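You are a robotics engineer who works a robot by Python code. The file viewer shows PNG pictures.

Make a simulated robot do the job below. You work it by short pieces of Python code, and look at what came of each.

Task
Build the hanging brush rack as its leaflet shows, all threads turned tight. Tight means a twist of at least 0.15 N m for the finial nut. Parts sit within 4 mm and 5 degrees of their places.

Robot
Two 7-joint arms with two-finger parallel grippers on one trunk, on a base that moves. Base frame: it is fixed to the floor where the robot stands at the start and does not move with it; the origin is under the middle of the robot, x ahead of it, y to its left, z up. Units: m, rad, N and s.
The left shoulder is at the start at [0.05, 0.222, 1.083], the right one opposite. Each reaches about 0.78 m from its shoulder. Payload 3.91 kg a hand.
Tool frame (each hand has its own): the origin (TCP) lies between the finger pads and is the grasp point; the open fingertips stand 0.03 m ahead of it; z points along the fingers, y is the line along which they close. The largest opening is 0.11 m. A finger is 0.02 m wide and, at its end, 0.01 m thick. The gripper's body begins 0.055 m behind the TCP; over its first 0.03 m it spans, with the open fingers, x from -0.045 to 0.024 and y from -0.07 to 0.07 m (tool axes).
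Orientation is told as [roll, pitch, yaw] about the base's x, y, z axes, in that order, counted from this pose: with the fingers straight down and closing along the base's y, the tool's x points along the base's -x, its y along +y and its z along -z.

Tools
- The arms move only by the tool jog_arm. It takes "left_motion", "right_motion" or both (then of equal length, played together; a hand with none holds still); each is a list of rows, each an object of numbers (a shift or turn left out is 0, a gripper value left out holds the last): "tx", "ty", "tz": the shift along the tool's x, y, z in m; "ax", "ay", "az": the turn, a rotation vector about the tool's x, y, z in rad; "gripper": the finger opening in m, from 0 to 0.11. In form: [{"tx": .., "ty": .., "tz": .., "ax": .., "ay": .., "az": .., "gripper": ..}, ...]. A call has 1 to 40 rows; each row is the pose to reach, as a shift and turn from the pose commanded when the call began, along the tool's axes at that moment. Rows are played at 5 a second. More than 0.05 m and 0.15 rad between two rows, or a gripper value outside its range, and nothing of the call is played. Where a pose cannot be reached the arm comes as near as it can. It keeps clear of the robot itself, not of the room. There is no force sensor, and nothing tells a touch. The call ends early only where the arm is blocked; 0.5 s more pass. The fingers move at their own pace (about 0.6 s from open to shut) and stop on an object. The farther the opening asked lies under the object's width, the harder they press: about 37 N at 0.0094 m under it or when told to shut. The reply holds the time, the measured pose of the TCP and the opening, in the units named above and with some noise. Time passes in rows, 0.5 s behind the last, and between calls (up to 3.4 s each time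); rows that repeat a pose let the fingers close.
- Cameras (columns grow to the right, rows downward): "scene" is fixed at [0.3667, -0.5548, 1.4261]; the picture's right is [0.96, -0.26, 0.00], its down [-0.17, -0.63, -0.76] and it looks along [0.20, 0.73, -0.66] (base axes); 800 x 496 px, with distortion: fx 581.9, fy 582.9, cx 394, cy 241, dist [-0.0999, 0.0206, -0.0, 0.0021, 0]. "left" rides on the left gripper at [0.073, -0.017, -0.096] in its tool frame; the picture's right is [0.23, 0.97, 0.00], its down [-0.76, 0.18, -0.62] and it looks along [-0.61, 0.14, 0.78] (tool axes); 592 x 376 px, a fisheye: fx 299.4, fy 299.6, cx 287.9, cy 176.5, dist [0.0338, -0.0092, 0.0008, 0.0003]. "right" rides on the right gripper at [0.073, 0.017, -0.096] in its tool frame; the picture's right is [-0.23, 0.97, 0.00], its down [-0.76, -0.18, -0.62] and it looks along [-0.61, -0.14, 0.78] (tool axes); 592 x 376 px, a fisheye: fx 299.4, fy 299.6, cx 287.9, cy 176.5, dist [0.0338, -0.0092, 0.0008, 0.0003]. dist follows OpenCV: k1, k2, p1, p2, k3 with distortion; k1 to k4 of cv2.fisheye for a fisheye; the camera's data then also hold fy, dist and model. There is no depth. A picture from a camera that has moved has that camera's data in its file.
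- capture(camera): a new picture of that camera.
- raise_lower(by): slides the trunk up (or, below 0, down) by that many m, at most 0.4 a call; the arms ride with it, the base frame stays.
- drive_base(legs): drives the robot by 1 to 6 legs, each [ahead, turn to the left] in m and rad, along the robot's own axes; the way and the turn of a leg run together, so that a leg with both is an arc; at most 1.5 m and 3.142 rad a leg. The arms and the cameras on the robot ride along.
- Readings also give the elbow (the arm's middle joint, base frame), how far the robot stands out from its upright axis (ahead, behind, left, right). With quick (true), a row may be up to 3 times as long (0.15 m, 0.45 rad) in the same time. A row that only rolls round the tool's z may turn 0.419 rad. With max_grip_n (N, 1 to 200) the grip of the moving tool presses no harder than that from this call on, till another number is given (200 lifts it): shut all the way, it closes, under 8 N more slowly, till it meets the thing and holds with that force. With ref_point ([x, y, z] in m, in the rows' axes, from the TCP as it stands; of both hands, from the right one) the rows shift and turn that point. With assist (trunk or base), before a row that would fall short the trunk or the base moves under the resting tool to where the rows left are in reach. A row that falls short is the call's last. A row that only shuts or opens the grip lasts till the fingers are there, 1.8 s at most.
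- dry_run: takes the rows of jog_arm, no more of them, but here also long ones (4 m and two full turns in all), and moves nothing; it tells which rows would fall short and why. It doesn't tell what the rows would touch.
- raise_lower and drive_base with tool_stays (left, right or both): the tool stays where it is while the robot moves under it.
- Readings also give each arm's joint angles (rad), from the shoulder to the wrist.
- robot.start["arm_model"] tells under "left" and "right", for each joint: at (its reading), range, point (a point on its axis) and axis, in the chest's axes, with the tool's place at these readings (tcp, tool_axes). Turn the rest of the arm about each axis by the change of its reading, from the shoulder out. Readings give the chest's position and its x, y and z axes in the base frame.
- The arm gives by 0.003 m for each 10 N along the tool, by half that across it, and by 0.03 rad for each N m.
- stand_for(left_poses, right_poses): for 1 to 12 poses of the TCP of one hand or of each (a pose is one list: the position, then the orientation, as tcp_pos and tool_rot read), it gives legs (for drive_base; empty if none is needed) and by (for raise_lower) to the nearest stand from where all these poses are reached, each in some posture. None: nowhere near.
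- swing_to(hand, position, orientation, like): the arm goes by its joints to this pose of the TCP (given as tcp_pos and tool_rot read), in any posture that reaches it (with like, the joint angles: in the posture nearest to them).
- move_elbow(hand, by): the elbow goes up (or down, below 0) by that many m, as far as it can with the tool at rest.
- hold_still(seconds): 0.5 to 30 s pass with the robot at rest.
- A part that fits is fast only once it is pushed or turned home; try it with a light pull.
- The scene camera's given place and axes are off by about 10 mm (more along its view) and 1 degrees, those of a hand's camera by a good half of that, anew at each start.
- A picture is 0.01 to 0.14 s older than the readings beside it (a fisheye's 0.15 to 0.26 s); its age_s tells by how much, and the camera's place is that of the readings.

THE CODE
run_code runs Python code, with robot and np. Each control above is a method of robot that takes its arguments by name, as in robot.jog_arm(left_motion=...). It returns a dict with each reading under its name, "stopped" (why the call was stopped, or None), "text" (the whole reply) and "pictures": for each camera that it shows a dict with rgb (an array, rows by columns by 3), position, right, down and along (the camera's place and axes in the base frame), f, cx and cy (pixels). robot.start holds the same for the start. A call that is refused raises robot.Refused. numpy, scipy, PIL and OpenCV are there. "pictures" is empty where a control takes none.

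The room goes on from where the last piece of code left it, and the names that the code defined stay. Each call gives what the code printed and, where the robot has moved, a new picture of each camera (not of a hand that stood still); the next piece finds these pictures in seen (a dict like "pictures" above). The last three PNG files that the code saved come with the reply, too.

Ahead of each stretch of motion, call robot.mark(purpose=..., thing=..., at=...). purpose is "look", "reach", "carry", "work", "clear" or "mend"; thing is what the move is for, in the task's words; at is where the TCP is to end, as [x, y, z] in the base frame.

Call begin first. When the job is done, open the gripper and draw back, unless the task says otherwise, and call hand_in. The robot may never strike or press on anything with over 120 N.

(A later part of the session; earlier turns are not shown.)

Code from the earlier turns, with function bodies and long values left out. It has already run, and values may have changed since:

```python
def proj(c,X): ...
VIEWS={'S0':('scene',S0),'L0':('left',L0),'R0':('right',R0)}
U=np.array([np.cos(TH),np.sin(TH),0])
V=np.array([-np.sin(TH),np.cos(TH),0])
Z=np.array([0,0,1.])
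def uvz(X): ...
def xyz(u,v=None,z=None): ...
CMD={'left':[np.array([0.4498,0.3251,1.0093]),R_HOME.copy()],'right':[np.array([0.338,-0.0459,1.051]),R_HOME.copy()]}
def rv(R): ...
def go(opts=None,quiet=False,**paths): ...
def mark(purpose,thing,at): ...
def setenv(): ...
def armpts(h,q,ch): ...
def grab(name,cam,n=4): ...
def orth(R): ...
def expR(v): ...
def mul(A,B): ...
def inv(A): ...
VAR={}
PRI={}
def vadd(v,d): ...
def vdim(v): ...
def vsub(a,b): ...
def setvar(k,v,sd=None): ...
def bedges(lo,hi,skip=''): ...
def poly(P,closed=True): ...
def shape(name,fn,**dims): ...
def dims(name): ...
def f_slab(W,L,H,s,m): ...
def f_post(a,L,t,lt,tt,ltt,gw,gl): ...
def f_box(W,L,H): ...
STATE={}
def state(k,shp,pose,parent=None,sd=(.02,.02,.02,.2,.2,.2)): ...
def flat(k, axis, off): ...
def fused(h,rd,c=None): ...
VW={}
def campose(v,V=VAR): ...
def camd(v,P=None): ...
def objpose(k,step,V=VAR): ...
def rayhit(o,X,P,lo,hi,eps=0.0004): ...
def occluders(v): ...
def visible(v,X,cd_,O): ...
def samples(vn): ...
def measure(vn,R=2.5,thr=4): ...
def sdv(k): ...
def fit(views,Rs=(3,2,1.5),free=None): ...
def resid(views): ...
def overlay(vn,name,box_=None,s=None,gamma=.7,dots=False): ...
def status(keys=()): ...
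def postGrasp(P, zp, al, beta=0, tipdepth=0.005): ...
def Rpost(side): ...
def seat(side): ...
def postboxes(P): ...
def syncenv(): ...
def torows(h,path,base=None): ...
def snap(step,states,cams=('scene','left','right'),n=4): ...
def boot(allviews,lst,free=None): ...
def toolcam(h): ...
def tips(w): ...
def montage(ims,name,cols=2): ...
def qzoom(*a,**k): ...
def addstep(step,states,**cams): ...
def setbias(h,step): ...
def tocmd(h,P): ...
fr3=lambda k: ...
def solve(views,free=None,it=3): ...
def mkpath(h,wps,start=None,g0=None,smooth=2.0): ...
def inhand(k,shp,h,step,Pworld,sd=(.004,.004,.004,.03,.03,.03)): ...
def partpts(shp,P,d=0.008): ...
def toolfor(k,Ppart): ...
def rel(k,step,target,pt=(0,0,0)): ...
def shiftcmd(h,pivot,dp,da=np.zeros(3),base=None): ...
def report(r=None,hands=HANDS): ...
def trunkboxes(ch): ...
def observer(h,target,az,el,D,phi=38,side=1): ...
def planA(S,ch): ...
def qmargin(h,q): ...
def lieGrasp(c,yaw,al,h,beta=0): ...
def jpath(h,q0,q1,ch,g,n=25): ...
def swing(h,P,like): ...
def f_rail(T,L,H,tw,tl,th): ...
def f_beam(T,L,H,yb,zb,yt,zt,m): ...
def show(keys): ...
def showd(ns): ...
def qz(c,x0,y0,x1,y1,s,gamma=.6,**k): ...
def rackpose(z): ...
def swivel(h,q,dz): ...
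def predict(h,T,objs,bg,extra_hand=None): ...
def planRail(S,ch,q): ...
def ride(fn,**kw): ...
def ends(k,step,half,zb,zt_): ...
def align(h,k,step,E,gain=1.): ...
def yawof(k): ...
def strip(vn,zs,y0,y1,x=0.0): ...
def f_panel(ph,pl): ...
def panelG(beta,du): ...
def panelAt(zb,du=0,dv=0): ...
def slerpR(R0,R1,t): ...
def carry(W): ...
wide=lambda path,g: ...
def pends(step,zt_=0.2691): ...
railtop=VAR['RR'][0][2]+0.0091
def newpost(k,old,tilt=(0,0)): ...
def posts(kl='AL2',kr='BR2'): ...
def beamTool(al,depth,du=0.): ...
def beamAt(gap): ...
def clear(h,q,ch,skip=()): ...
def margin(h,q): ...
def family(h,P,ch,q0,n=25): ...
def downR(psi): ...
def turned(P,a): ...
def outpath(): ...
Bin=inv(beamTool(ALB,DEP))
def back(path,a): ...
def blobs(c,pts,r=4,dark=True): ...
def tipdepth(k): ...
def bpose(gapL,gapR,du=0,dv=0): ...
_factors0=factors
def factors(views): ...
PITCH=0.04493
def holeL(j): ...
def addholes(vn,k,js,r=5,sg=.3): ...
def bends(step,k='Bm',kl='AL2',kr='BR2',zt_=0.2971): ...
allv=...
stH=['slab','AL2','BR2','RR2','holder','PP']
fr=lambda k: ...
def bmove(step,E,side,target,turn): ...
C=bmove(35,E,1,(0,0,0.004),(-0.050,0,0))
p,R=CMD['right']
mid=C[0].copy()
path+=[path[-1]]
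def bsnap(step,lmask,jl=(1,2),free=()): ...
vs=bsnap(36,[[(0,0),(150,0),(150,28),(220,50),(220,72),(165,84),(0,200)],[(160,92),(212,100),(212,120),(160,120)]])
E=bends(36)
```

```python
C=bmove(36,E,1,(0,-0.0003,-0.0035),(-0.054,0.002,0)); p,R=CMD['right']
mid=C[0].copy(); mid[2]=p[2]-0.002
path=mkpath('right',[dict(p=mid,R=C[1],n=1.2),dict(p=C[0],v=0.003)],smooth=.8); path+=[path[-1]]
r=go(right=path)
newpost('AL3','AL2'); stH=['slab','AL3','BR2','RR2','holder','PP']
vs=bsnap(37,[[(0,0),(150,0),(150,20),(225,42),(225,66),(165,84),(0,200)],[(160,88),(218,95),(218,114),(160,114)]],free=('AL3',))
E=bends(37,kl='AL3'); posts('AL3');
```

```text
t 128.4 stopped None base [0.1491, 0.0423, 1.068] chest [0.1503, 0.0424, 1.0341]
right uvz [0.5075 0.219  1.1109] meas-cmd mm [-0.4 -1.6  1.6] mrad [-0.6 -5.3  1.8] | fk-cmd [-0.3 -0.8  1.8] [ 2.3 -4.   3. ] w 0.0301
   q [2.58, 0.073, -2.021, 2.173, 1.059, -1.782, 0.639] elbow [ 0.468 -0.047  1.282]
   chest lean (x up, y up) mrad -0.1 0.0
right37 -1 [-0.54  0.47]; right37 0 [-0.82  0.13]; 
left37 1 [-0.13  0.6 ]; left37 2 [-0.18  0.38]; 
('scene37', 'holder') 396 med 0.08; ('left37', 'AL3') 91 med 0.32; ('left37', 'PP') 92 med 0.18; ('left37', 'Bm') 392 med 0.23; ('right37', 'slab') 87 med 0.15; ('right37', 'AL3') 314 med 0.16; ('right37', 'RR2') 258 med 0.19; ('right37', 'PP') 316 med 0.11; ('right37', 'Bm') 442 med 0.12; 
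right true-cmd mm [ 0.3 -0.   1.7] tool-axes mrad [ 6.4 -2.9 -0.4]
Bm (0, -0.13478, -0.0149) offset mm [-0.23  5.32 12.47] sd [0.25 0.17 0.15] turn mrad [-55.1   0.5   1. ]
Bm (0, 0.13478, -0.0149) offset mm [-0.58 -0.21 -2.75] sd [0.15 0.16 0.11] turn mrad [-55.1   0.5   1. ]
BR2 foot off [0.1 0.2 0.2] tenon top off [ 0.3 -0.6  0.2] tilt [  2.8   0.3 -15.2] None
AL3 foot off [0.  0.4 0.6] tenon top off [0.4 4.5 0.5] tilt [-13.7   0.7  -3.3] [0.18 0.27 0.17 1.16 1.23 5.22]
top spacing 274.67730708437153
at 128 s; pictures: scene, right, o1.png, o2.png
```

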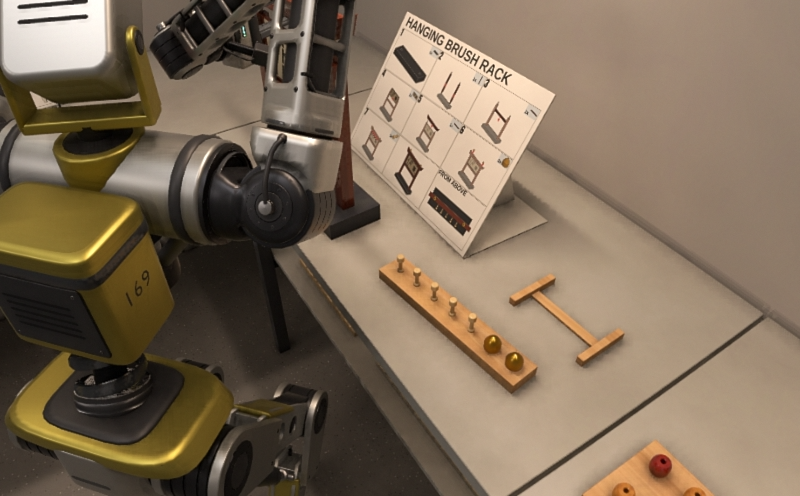

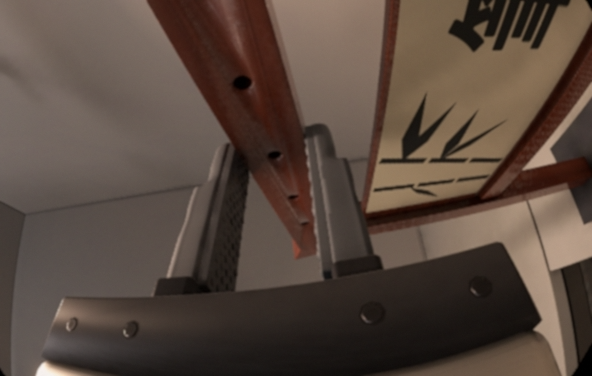

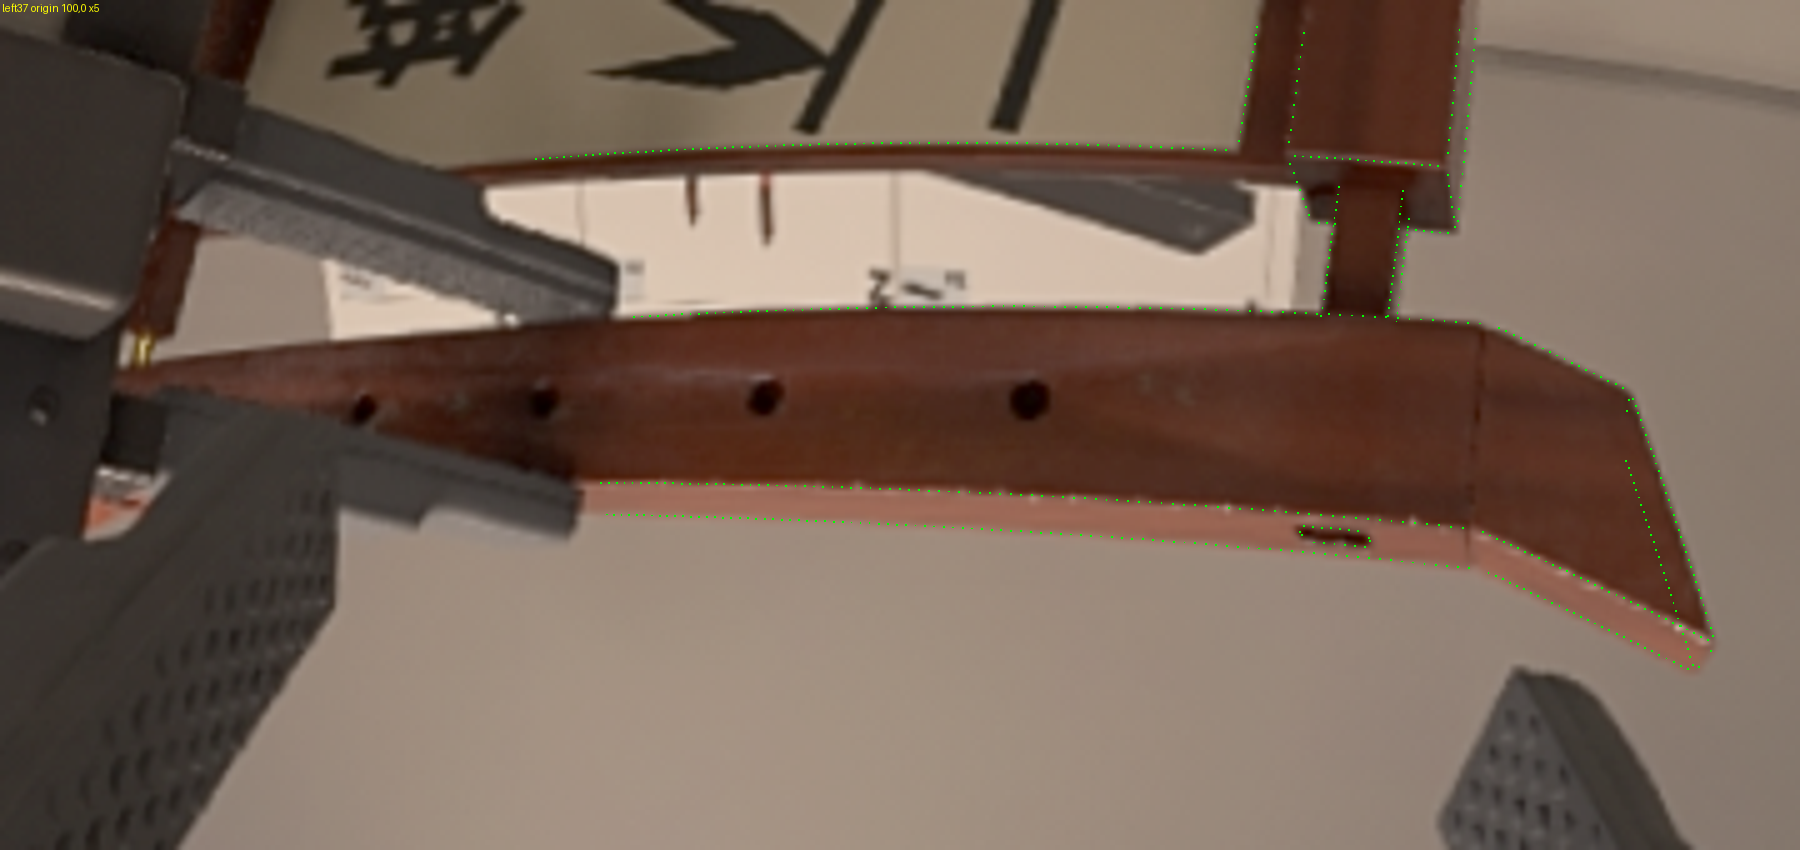

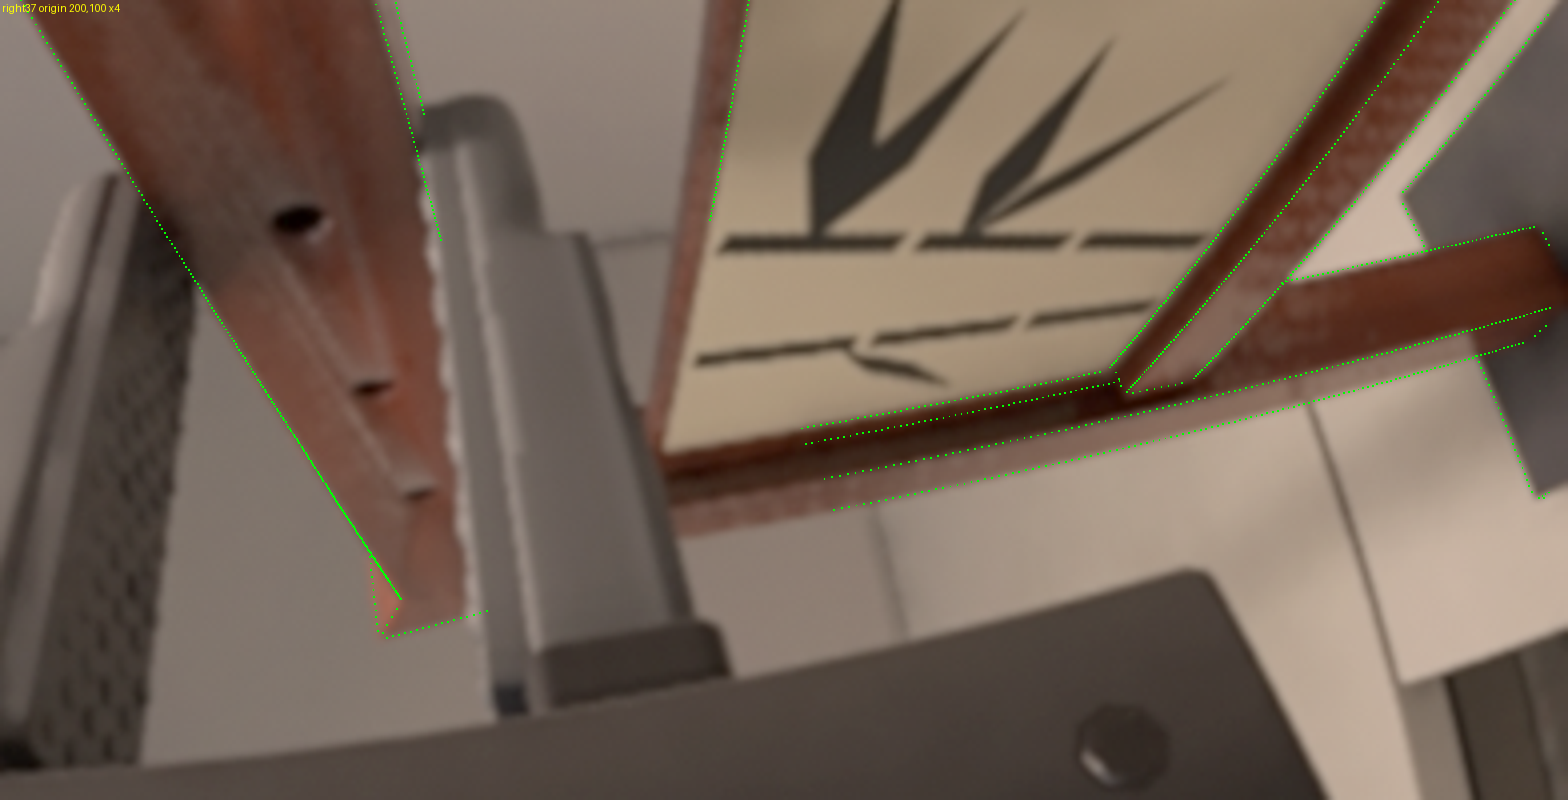

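```python
C1=bmove(37,E,0,(0,0.0004,0.0113),(-0.055,0,0)); C2=bmove(37,E,0,(0,0.0001,0.003),(-0.031,0,0))
path=mkpath('right',[dict(p=C1[0],R=C1[1],n=2.2),dict(p=C2[0],R=C2[1],n=2.5)],smooth=.8); path+=[path[-1]]
r=go(right=path)
newpost('AL4','AL3',(0.0155,0)); stH=['slab','AL4','BR2','RR2','holder','PP']
vs=bsnap(38,[[(0,0),(150,0),(150,15),(225,38),(225,64),(165,84),(0,200)],[(160,84),(218,90),(218,112),(160,112)]],free=('AL4',))
E=bends(38,kl='AL4'); posts('AL4');
```

```text
t 129.9 stopped None base [0.1491, 0.0423, 1.068] chest [0.1499, 0.0422, 1.0341]
right uvz [0.5091 0.2126 1.1084] meas-cmd mm [ 0.8 -2.6  5.5] mrad [-10.4 -16.2   5.5] | fk-cmd [-0.3 -1.9  5.2] [-11.7 -18.5   3.2] w 0.0302
   q [2.578, 0.077, -2.03, 2.204, 1.044, -1.803, 0.668] elbow [ 0.469 -0.047  1.28 ]
   chest lean (x up, y up) mrad 0.3 -0.3
right38 -1 [-2.26  0.28]; right38 0 [-1.04  0.26]; 
left38 1 [ 3.55 -0.2 ]; left38 2 [ 4.13 -1.58]; 
('scene38', 'holder') 395 med 0.07; ('left38', 'AL4') 101 med 0.23; ('left38', 'PP') 81 med 0.27; ('left38', 'Bm') 207 med 0.53; ('right38', 'slab') 90 med 0.07; ('right38', 'AL4') 296 med 0.14; ('right38', 'RR2') 266 med 0.21; ('right38', 'PP') 301 med 0.09; ('right38', 'Bm') 331 med 0.81; ('left38', 'Bm', 1) [-2.3 -0.6]; ('left38', 'Bm', 2) [-3.   0.7]; ('right38', 'Bm', -1) [ 2.3 -0.3]; ('right38', 'Bm', 0) [ 1.  -0.3]; 
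right true-cmd mm [-0.3 -2.7  3.9] tool-axes mrad [ 13.8  -4.7 -21.5]
Bm (0, -0.13478, -0.0149) offset mm [-0.17 -2.65  7.93] sd [0.25 0.39 0.14] turn mrad [-47.8 -14.7   2. ]
Bm (0, 0.13478, -0.0149) offset mm [-1.01 -2.38 -5.08] sd [0.24 0.38 0.14] turn mrad [-47.8 -14.7   2. ]
BR2 foot off [0.1 0.2 0.2] tenon top off [ 0.3 -0.6  0.2] tilt [  2.8   0.3 -15.2] None
AL4 foot off [-0.1  0.5  0.3] tenon top off [ 0.7 -1.2  0.3] tilt [6.  2.3 0.1] [0.18 0.28 0.18 1.74 1.37 5.08]
top spacing 268.9832890103568
at 130 s; pictures: scene, right, o1.png, o2.png
```

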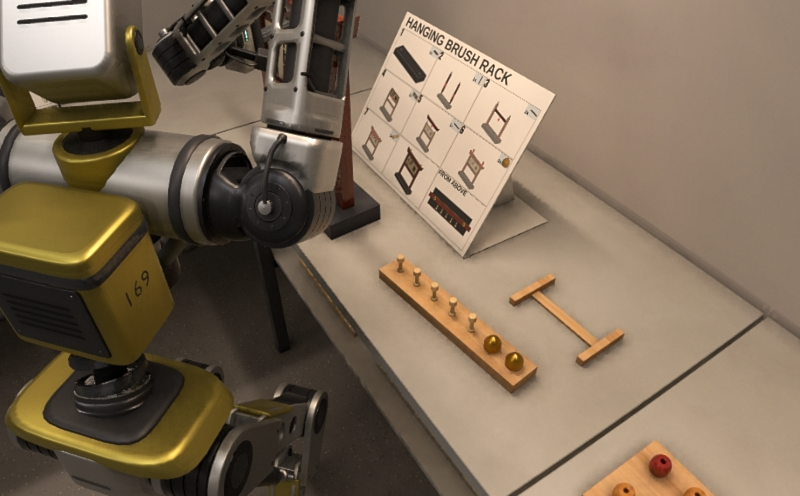

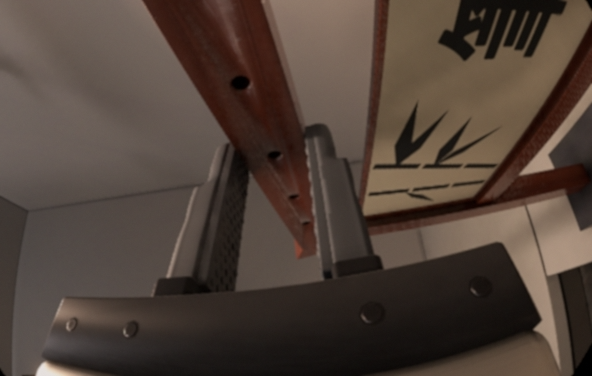

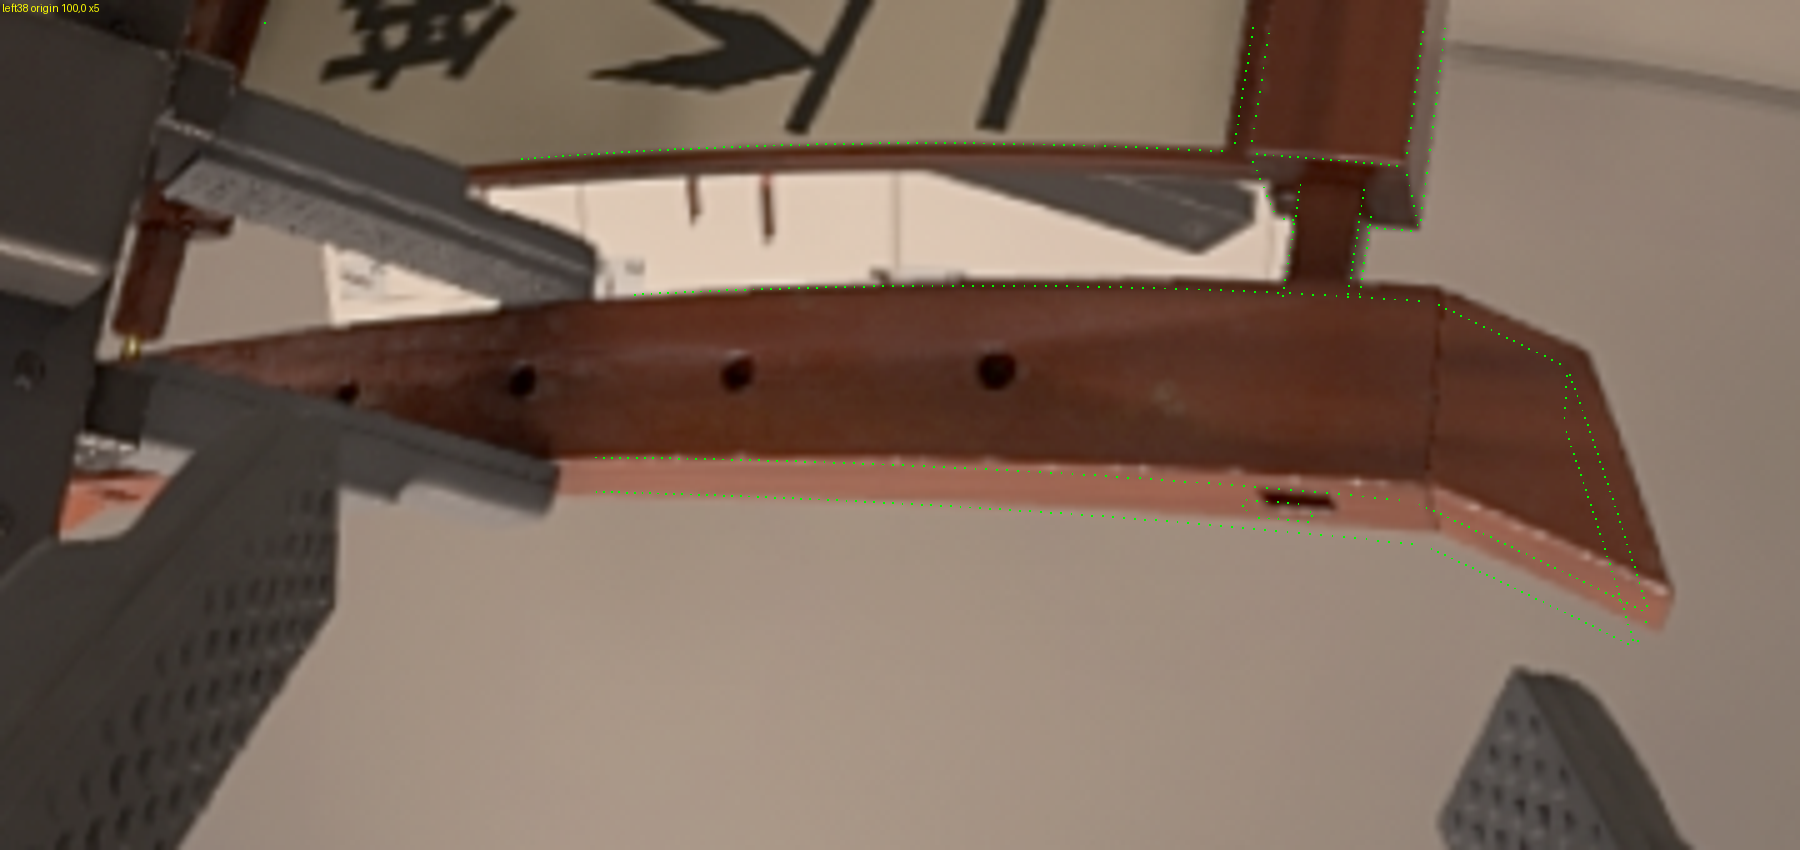

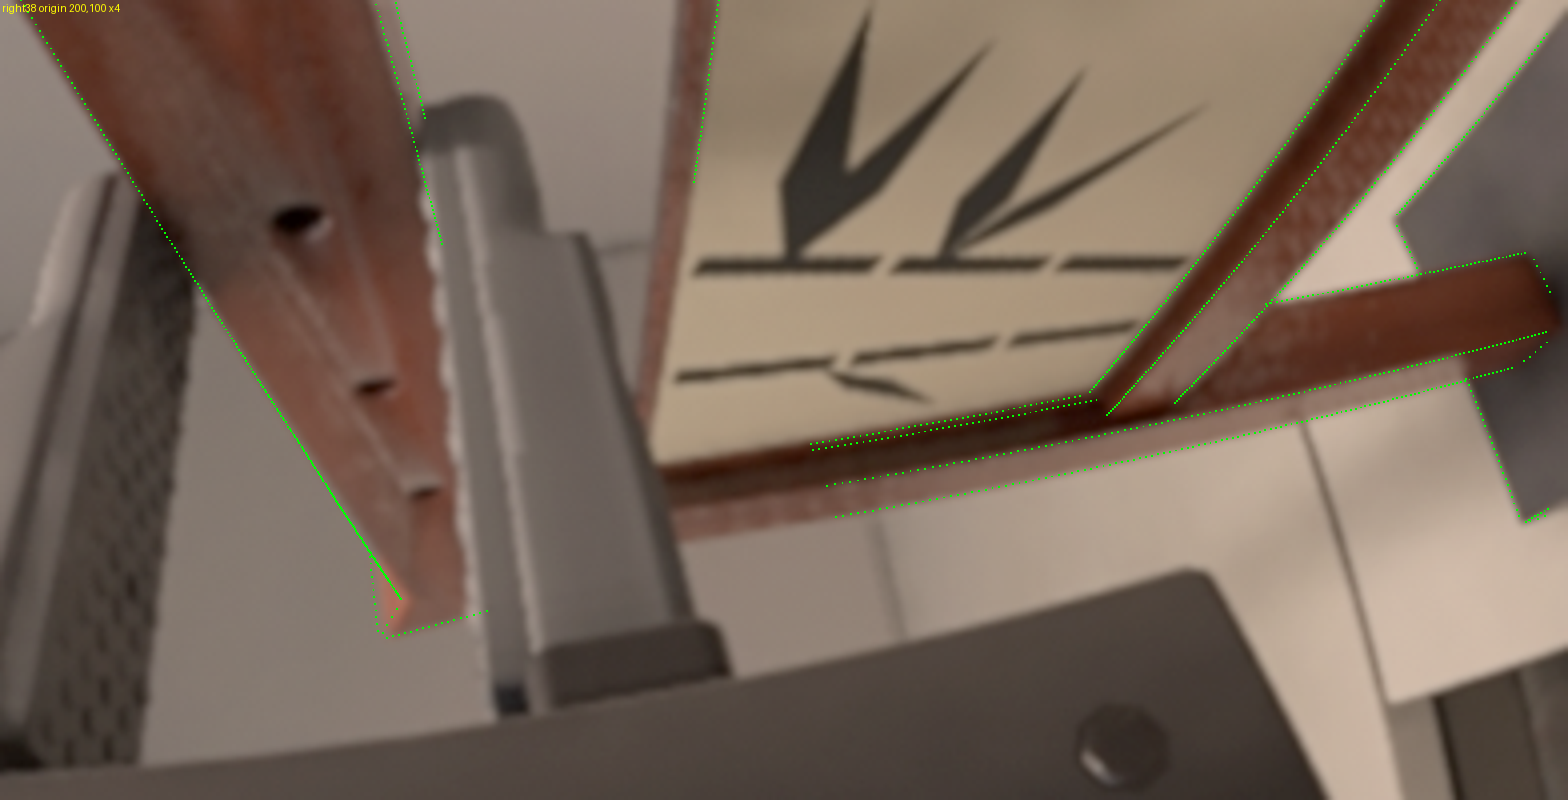

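```python
state('Bm2','beam',VAR['Bm'],parent='right',sd=(.001,.001,.001,.03,.02,.03))
newpost('BR3','BR2',(0.008,0)); state('PP2','panel',VAR['PP'],sd=(.001,.003,.001,.01,.01,.005))
stH=['slab','AL4','BR3','RR2','holder','PP2']
for v in vs:
    VW[v]['states']=stH+['Bm2']; VW[v]['opts']={('Bm2',j):o for (k,j),o in VW[v].get('opts',{}).items()}
VW['left38']['masks']=[[(0,0),(134,0),(133,12),(150,14),(222,47),(222,64),(165,84),(118,70),(122,45),(118,40),(0,200)][:0]+[(0,0),(133,0),(131,14),(150,14),(222,47),(222,62),(195,62),(131,41),(121,44),(117,70),(140,68),(165,84),(0,200)],[(160,84),(214,90),(214,107),(160,107)]]
VW['scene38']['only']=['holder','BR3','slab']; VW['scene38']['masks']=[[(0,0),(372,0),(353,60),(347,120),(345,150),(337,195),(325,240),(300,300),(0,496)]]
frees=('t_right_38','t_left_38','Bm2','BR3','AL4','PP2')
fit(vs,(4,3),free=lambda k:k in frees and k!='t_left_38'); addholes('left38','Bm2',(0,1,2)); addholes('right38','Bm2',(-1,0))
fit(vs,(2.5,2,1.5),free=lambda k:k in frees); resid(vs)
E=bends(38,'Bm2','AL4','BR3'); posts('AL4','BR3'); print('in hand',(VAR['Bm2'][0]-VAR['Bm'][0])*1e3,rv(VAR['Bm2'][1]@VAR['Bm'][1].T)*1e3,np.round(tipdepth('Bm2'),1)); rel('PP2',38,panelAt(railtop))
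print('left tool moved',uvz(VAR['t_left_38'][0]-VAR['t_left_37'][0])*1e3)
overlay('left38','o1.png',(100,0,460,170),5)
montage([qz(VW[f'left{s}']['c'],108,25,168,115,10) for s in(31,36,37,38)],'m.png',4)
```

```text
left38 0 [0.08 0.51]; left38 1 [0.52 0.74]; left38 2 [0.9  0.35]; 
right38 -1 [-0.35  0.07]; right38 0 [-0.75  0.39]; 
('scene38', 'slab') 81 med 0.08; ('scene38', 'BR3') 43 med 0.09; ('scene38', 'holder') 395 med 0.07; ('left38', 'AL4') 103 med 0.27; ('left38', 'BR3') 14 med 0.05; ('left38', 'PP2') 94 med 0.13; ('left38', 'Bm2') 436 med 0.22; ('right38', 'slab') 89 med 0.04; ('right38', 'AL4') 301 med 0.15; ('right38', 'RR2') 266 med 0.23; ('right38', 'PP2') 256 med 0.06; ('right38', 'Bm2') 445 med 0.12; 
Bm2 (0, -0.13478, -0.0149) offset mm [ 0.02  3.42 10.33] sd [0.43 0.49 0.36] turn mrad [-63.5 -15.2   0.8]
Bm2 (0, 0.13478, -0.0149) offset mm [-0.44 -0.07 -7.32] sd [0.35 0.47 0.24] turn mrad [-63.5 -15.2   0.8]
BR3 foot off [0.2 0.1 0.2] tenon top off [-0.  -5.8  0.1] tilt [ 20.3  -0.9 -14.6] [0.25 0.28 0.24 3.25 3.61 9.89]
AL4 foot off [-0.1  0.5  0.7] tenon top off [ 0.3 -2.9  0.7] tilt [11.4  1.1 -2.2] [0.19 0.27 0.23 1.91 1.54 5.1 ]
top spacing 272.51307022190355
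in hand [ 0.1029 -0.0566 -0.0983] [ -3.6687  -0.7252 -12.0003] [8.6 8.3 1.1 0.8]
PP2 (0, 0, 0) offset mm [-0.17 -3.72  0.81] sd [0.34 0.47 0.3 ] turn mrad [0.6 0.2 2.2]
left tool moved [-0.4499 -0.9491 -0.2715]
at 130 s; pictures: o1.png
```

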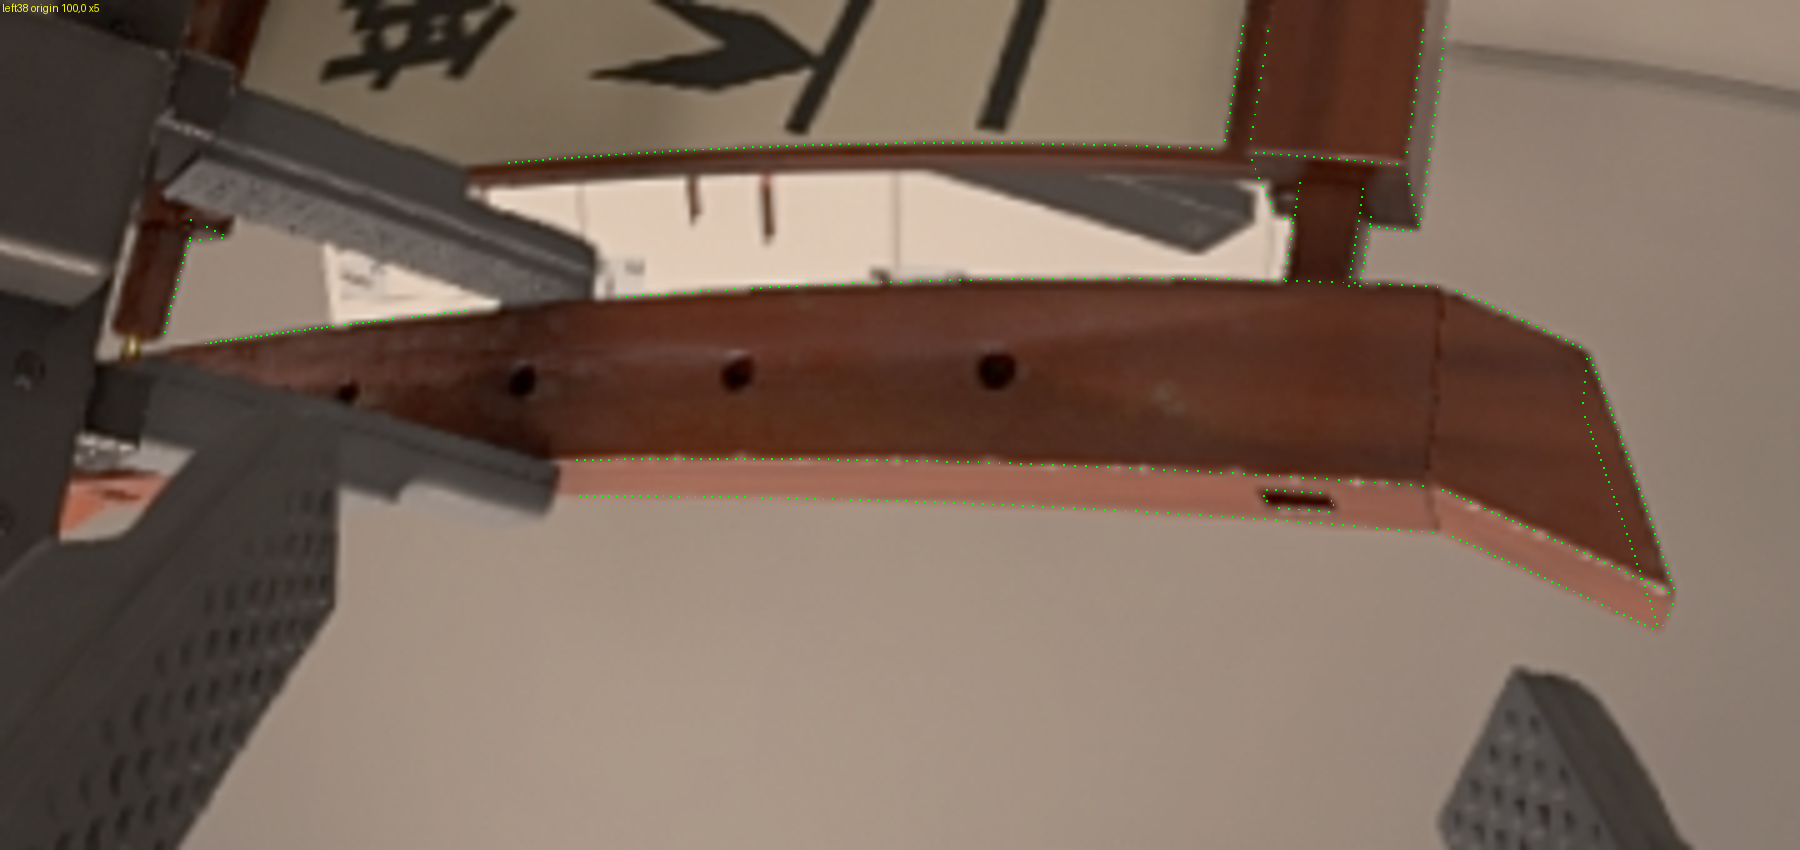

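```python
montage([qz(VW['left31']['c'],352,55,388,95,20,.55),qz(VW['left35']['c'],352,55,388,95,20,.55),qz(VW['right25']['c'],372,174,408,214,20,.7),qz(VW['scene30']['c'],317,30,353,70,20,.7)],'m1.png',2)
montage([qz(VW[f'left{s}']['c'],112,30,152,110,11,.55) for s in(31,36,37,38)],'m2.png',4)
montage([qz(VW['right22']['c'],15,150,55,182,20,.6),qz(VW['right24']['c'],5,203,45,235,20,.6),qz(VW['right21']['c'],40,165,80,197,20,.6),qz(VW['left38']['c'],340,85,380,117,20,.6)],'m3.png',2)
```

```text
at 130 s; pictures: m1.png, m2.png, m3.png
```

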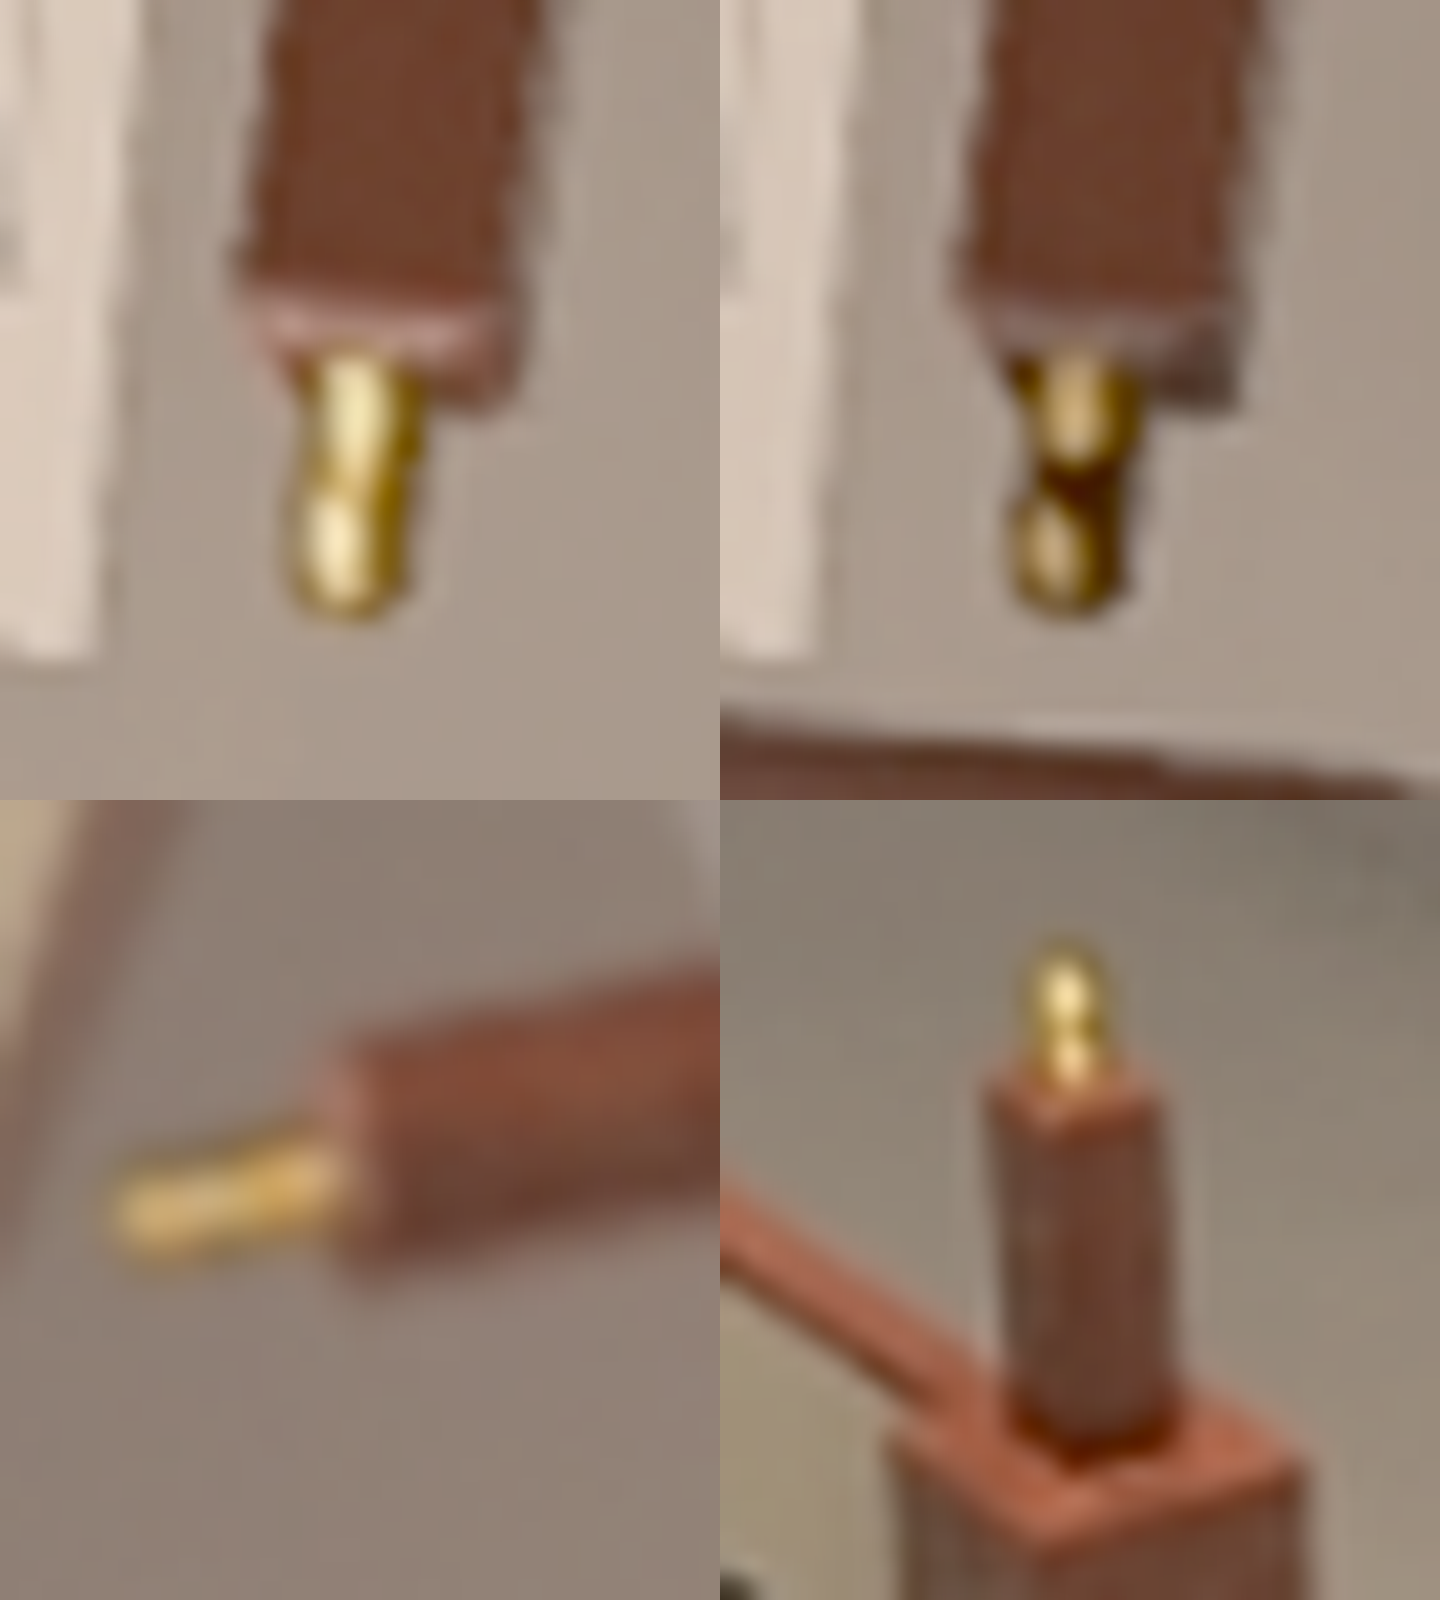

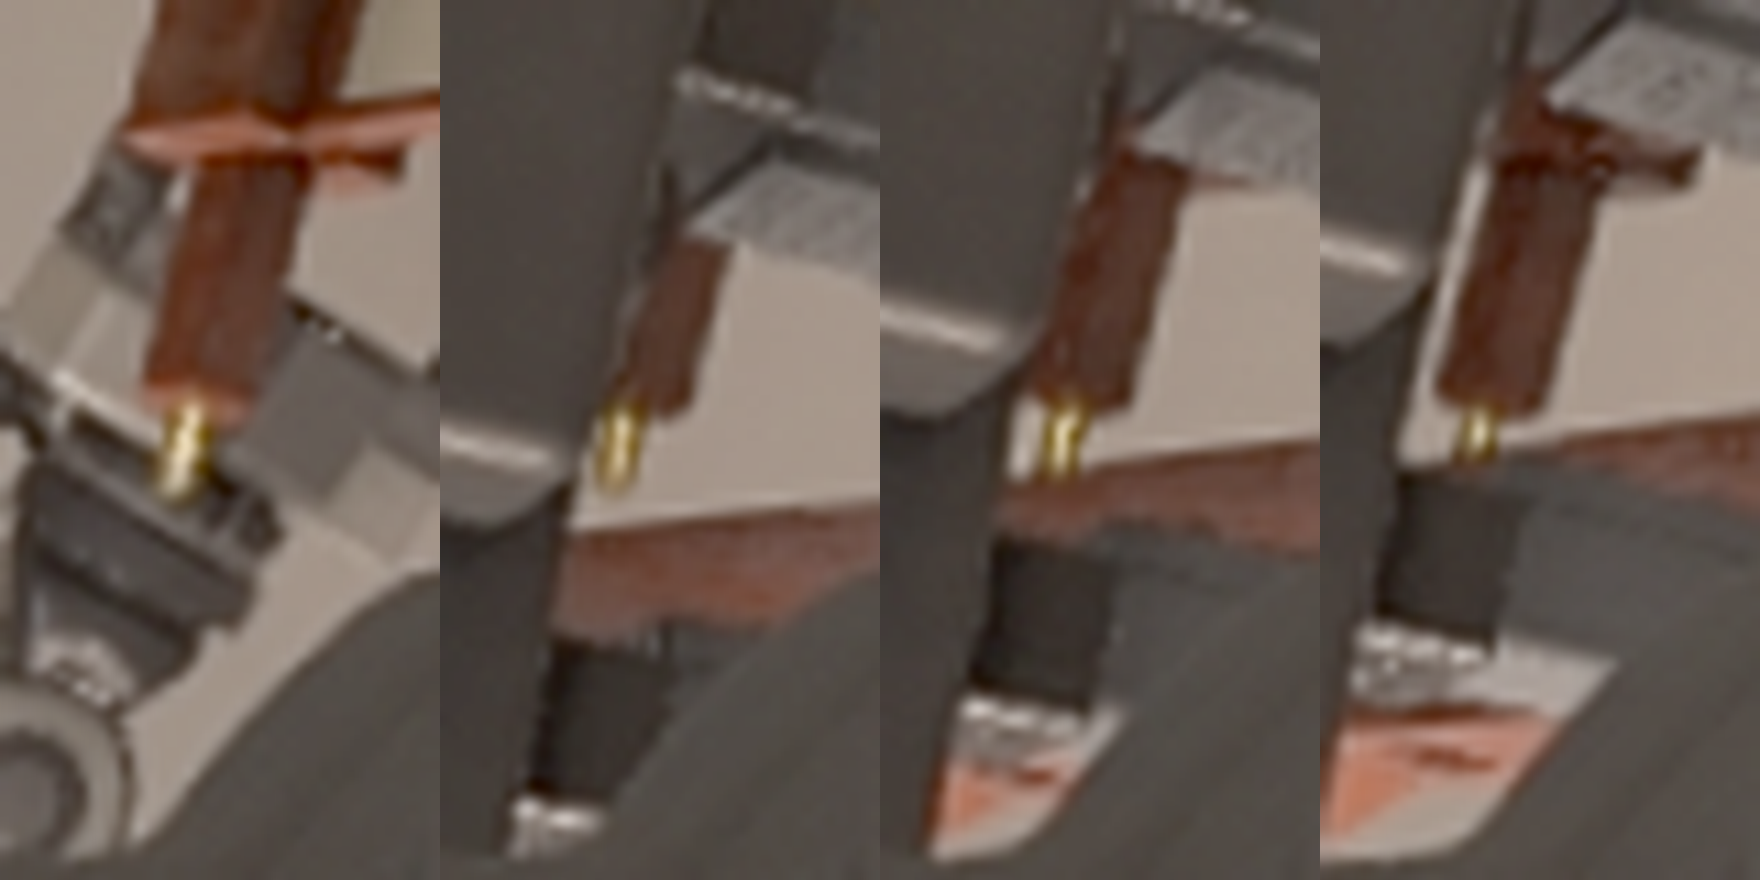

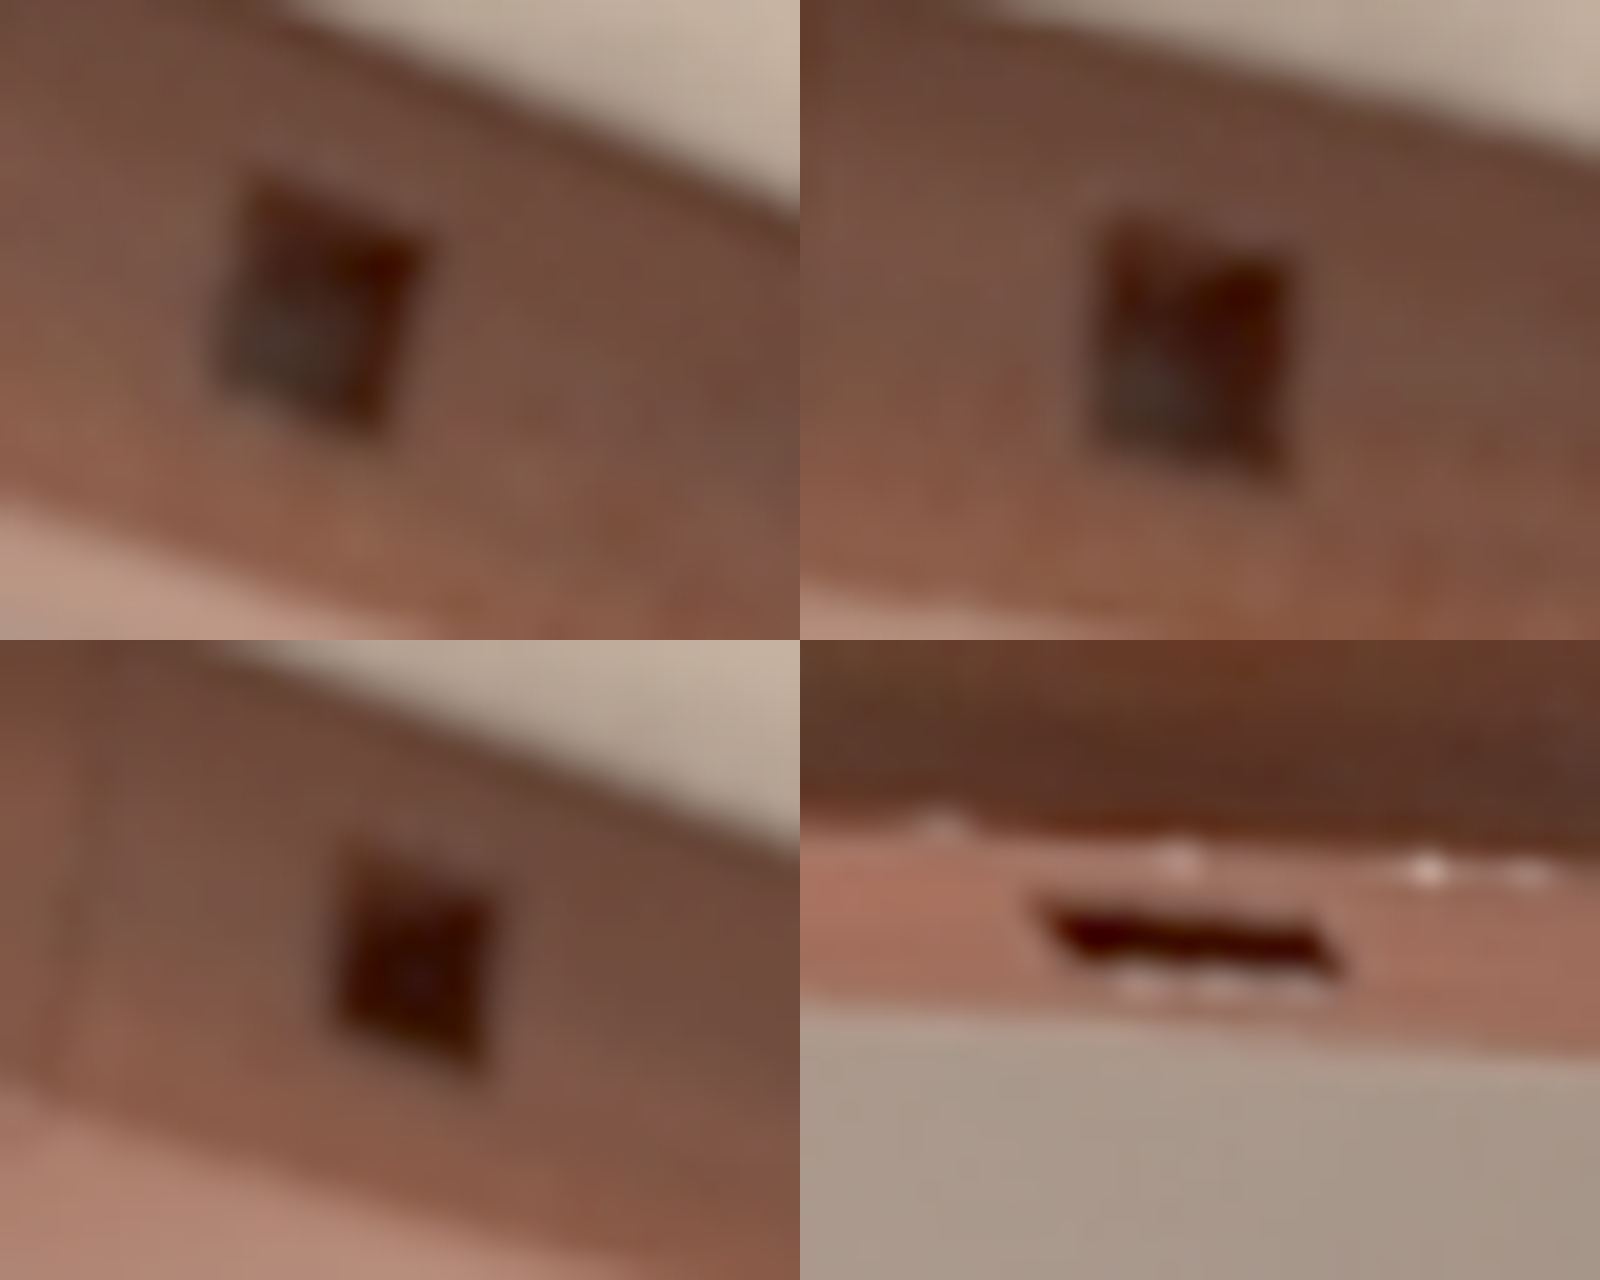

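```python
def bcmd(step,k,vabs,zR,turn,uabs=0.0002):
    """command for: right hole at vabs from its nominal place, zR above the tenon top; from the unloaded step"""
    P=objpose(k,step); piv_=P[0]+P[1]@np.array([0,-0.13478,-0.0149]); tgt=seat('R')[0]+0.2973*Z+uabs*U+vabs*V+zR*Z
    a=rv(P[1]@VAR['slab'][1].T); return shiftcmd('right',piv_,tgt-piv_,xyz(np.array(turn,float))-a,base=VIEWS[f'R{step}'][1]['cmd']['right'])
C1=bcmd(37,'Bm',-0.0025,0.012,(-0.056,0,0)); C2=bcmd(37,'Bm',-0.0055,0.012,(-0.056,0,0))
mark('mend','top beam',C2[0])
path=mkpath('right',[dict(p=C1[0],R=C1[1],n=2.2),dict(p=C2[0],R=C2[1],n=2)],smooth=.8); path+=[path[-1]]
r=go(right=path)
LM=VW['left38']['masks']; SM=VW['scene38']['masks']
def bsnap2(step,prev,lmask=None,jl=(0,1,2),dl=0,dr=0):
    kl,kr,kp,kb=[f'{a}_{step}' for a in('AL','BR','PP','Bm')]
    newpost(kl,prev[0],(dl,0)); newpost(kr,prev[1],(dr,0)); state(kp,'panel',VAR[prev[2]],sd=(.001,.003,.001,.01,.01,.005)); state(kb,'beam',VAR[prev[3]],parent='right',sd=(.0003,.0003,.0003,.01,.005,.015))
    vs=snap(step,['slab',kl,kr,'RR2','holder',kp,kb]); VW[f'scene{step}']['masks']=SM; VW[f'scene{step}']['only']=['holder',kr,'slab']; VW[f'left{step}']['masks']=lmask or LM
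    VAR[f't_left_{step}']=VAR['t_left_37']; PRI[f't_left_{step}']=(VAR['t_left_37'],np.array([.0002,.0002,.0002,.0005,.0005,.0005]))
    fr=(f't_right_{step}',f't_left_{step}',kl,kr,kp,kb)
    fit(vs,(5,4,3),free=lambda k:k in fr); addholes(f'right{step}',kb,[-1,0]); addholes(f'left{step}',kb,jl); fit(vs,(2,1.5),free=lambda k:k in fr); resid(vs); setbias('right',step)
    E=bends(step,kb,kl,kr); posts(kl,kr); print('in hand',((VAR[kb][0]-VAR['Bm'][0])*1e3).round(1),(rv(VAR[kb][1]@VAR['Bm'][1].T)*1e3).round(1))
    overlay(f'left{step}','o1.png',(100,0,460,170),5); return (kl,kr,kp,kb),E
KS,E=bsnap2(39,('AL4','BR3','PP2','Bm'),dl=0.008,dr=0.002)
```

```text
t 131.2 stopped None base [0.1491, 0.0423, 1.068] chest [0.1516, 0.043, 1.0347]
right uvz [0.5085 0.2103 1.1096] meas-cmd mm [ 0.4 -0.2  0.9] mrad [5.6 0.7 4.6] | fk-cmd [ 0.4 -0.9  1.4] [ 4.  -0.6  8.6] w 0.0301
   q [2.587, 0.098, -2.014, 2.217, 1.061, -1.794, 0.653] elbow [ 0.47  -0.05   1.281]
   chest lean (x up, y up) mrad -0.6 -0.4
right39 -1 [-2.13 -0.99]; right39 0 [ 0.81 -1.35]; 
left39 0 [-2.78  0.19]; left39 1 [-1.69 -1.25]; left39 2 [-2.   -3.39]; 
('scene39', 'slab') 81 med 0.08; ('scene39', 'BR_39') 40 med 0.08; ('scene39', 'holder') 395 med 0.07; ('left39', 'AL_39') 106 med 0.23; ('left39', 'BR_39') 18 med 0.10; ('left39', 'PP_39') 98 med 0.16; ('left39', 'Bm_39') 220 med 0.64; ('right39', 'slab') 93 med 0.05; ('right39', 'AL_39') 290 med 0.14; ('right39', 'RR2') 259 med 0.19; ('right39', 'PP_39') 258 med 0.10; ('right39', 'Bm_39') 251 med 0.64; ('left39', 'Bm_39', 0) [ 1.2 -0. ]; ('left39', 'Bm_39', 1) [-0.2  1.2]; ('left39', 'Bm_39', 2) [-0.1  3. ]; ('right39', 'Bm_39', -1) [ 1.3 -0.2]; 
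right true-cmd mm [0.2 0.2 0.2] tool-axes mrad [ 3.1 -6.5  4. ]
Bm_39 (0, -0.13478, -0.0149) offset mm [-0.14  3.74  9.91] sd [0.42 0.25 0.29] turn mrad [-47.9  27.6   4.4]
Bm_39 (0, 0.13478, -0.0149) offset mm [-0.92  0.78 -3.39] sd [0.34 0.25 0.2 ] turn mrad [-47.9  27.6   4.4]
BR_39 foot off [0.1 0.2 0.3] tenon top off [ 0.4 -8.9  0.1] tilt [ 30.8   0.9 -14.5] [0.25 0.28 0.22 2.63 3.48 9.86]
AL_39 foot off [-0.   0.5  0.6] tenon top off [-0.2 -6.3  0.5] tilt [23.  -0.8  0.1] [0.19 0.28 0.2  1.26 1.42 5.1 ]
top spacing 272.21746557249315
in hand [ 0.1 -0.5 -0.1] [-19.1  -1.6  13.4]
at 131 s; pictures: scene, right, o1.png
```

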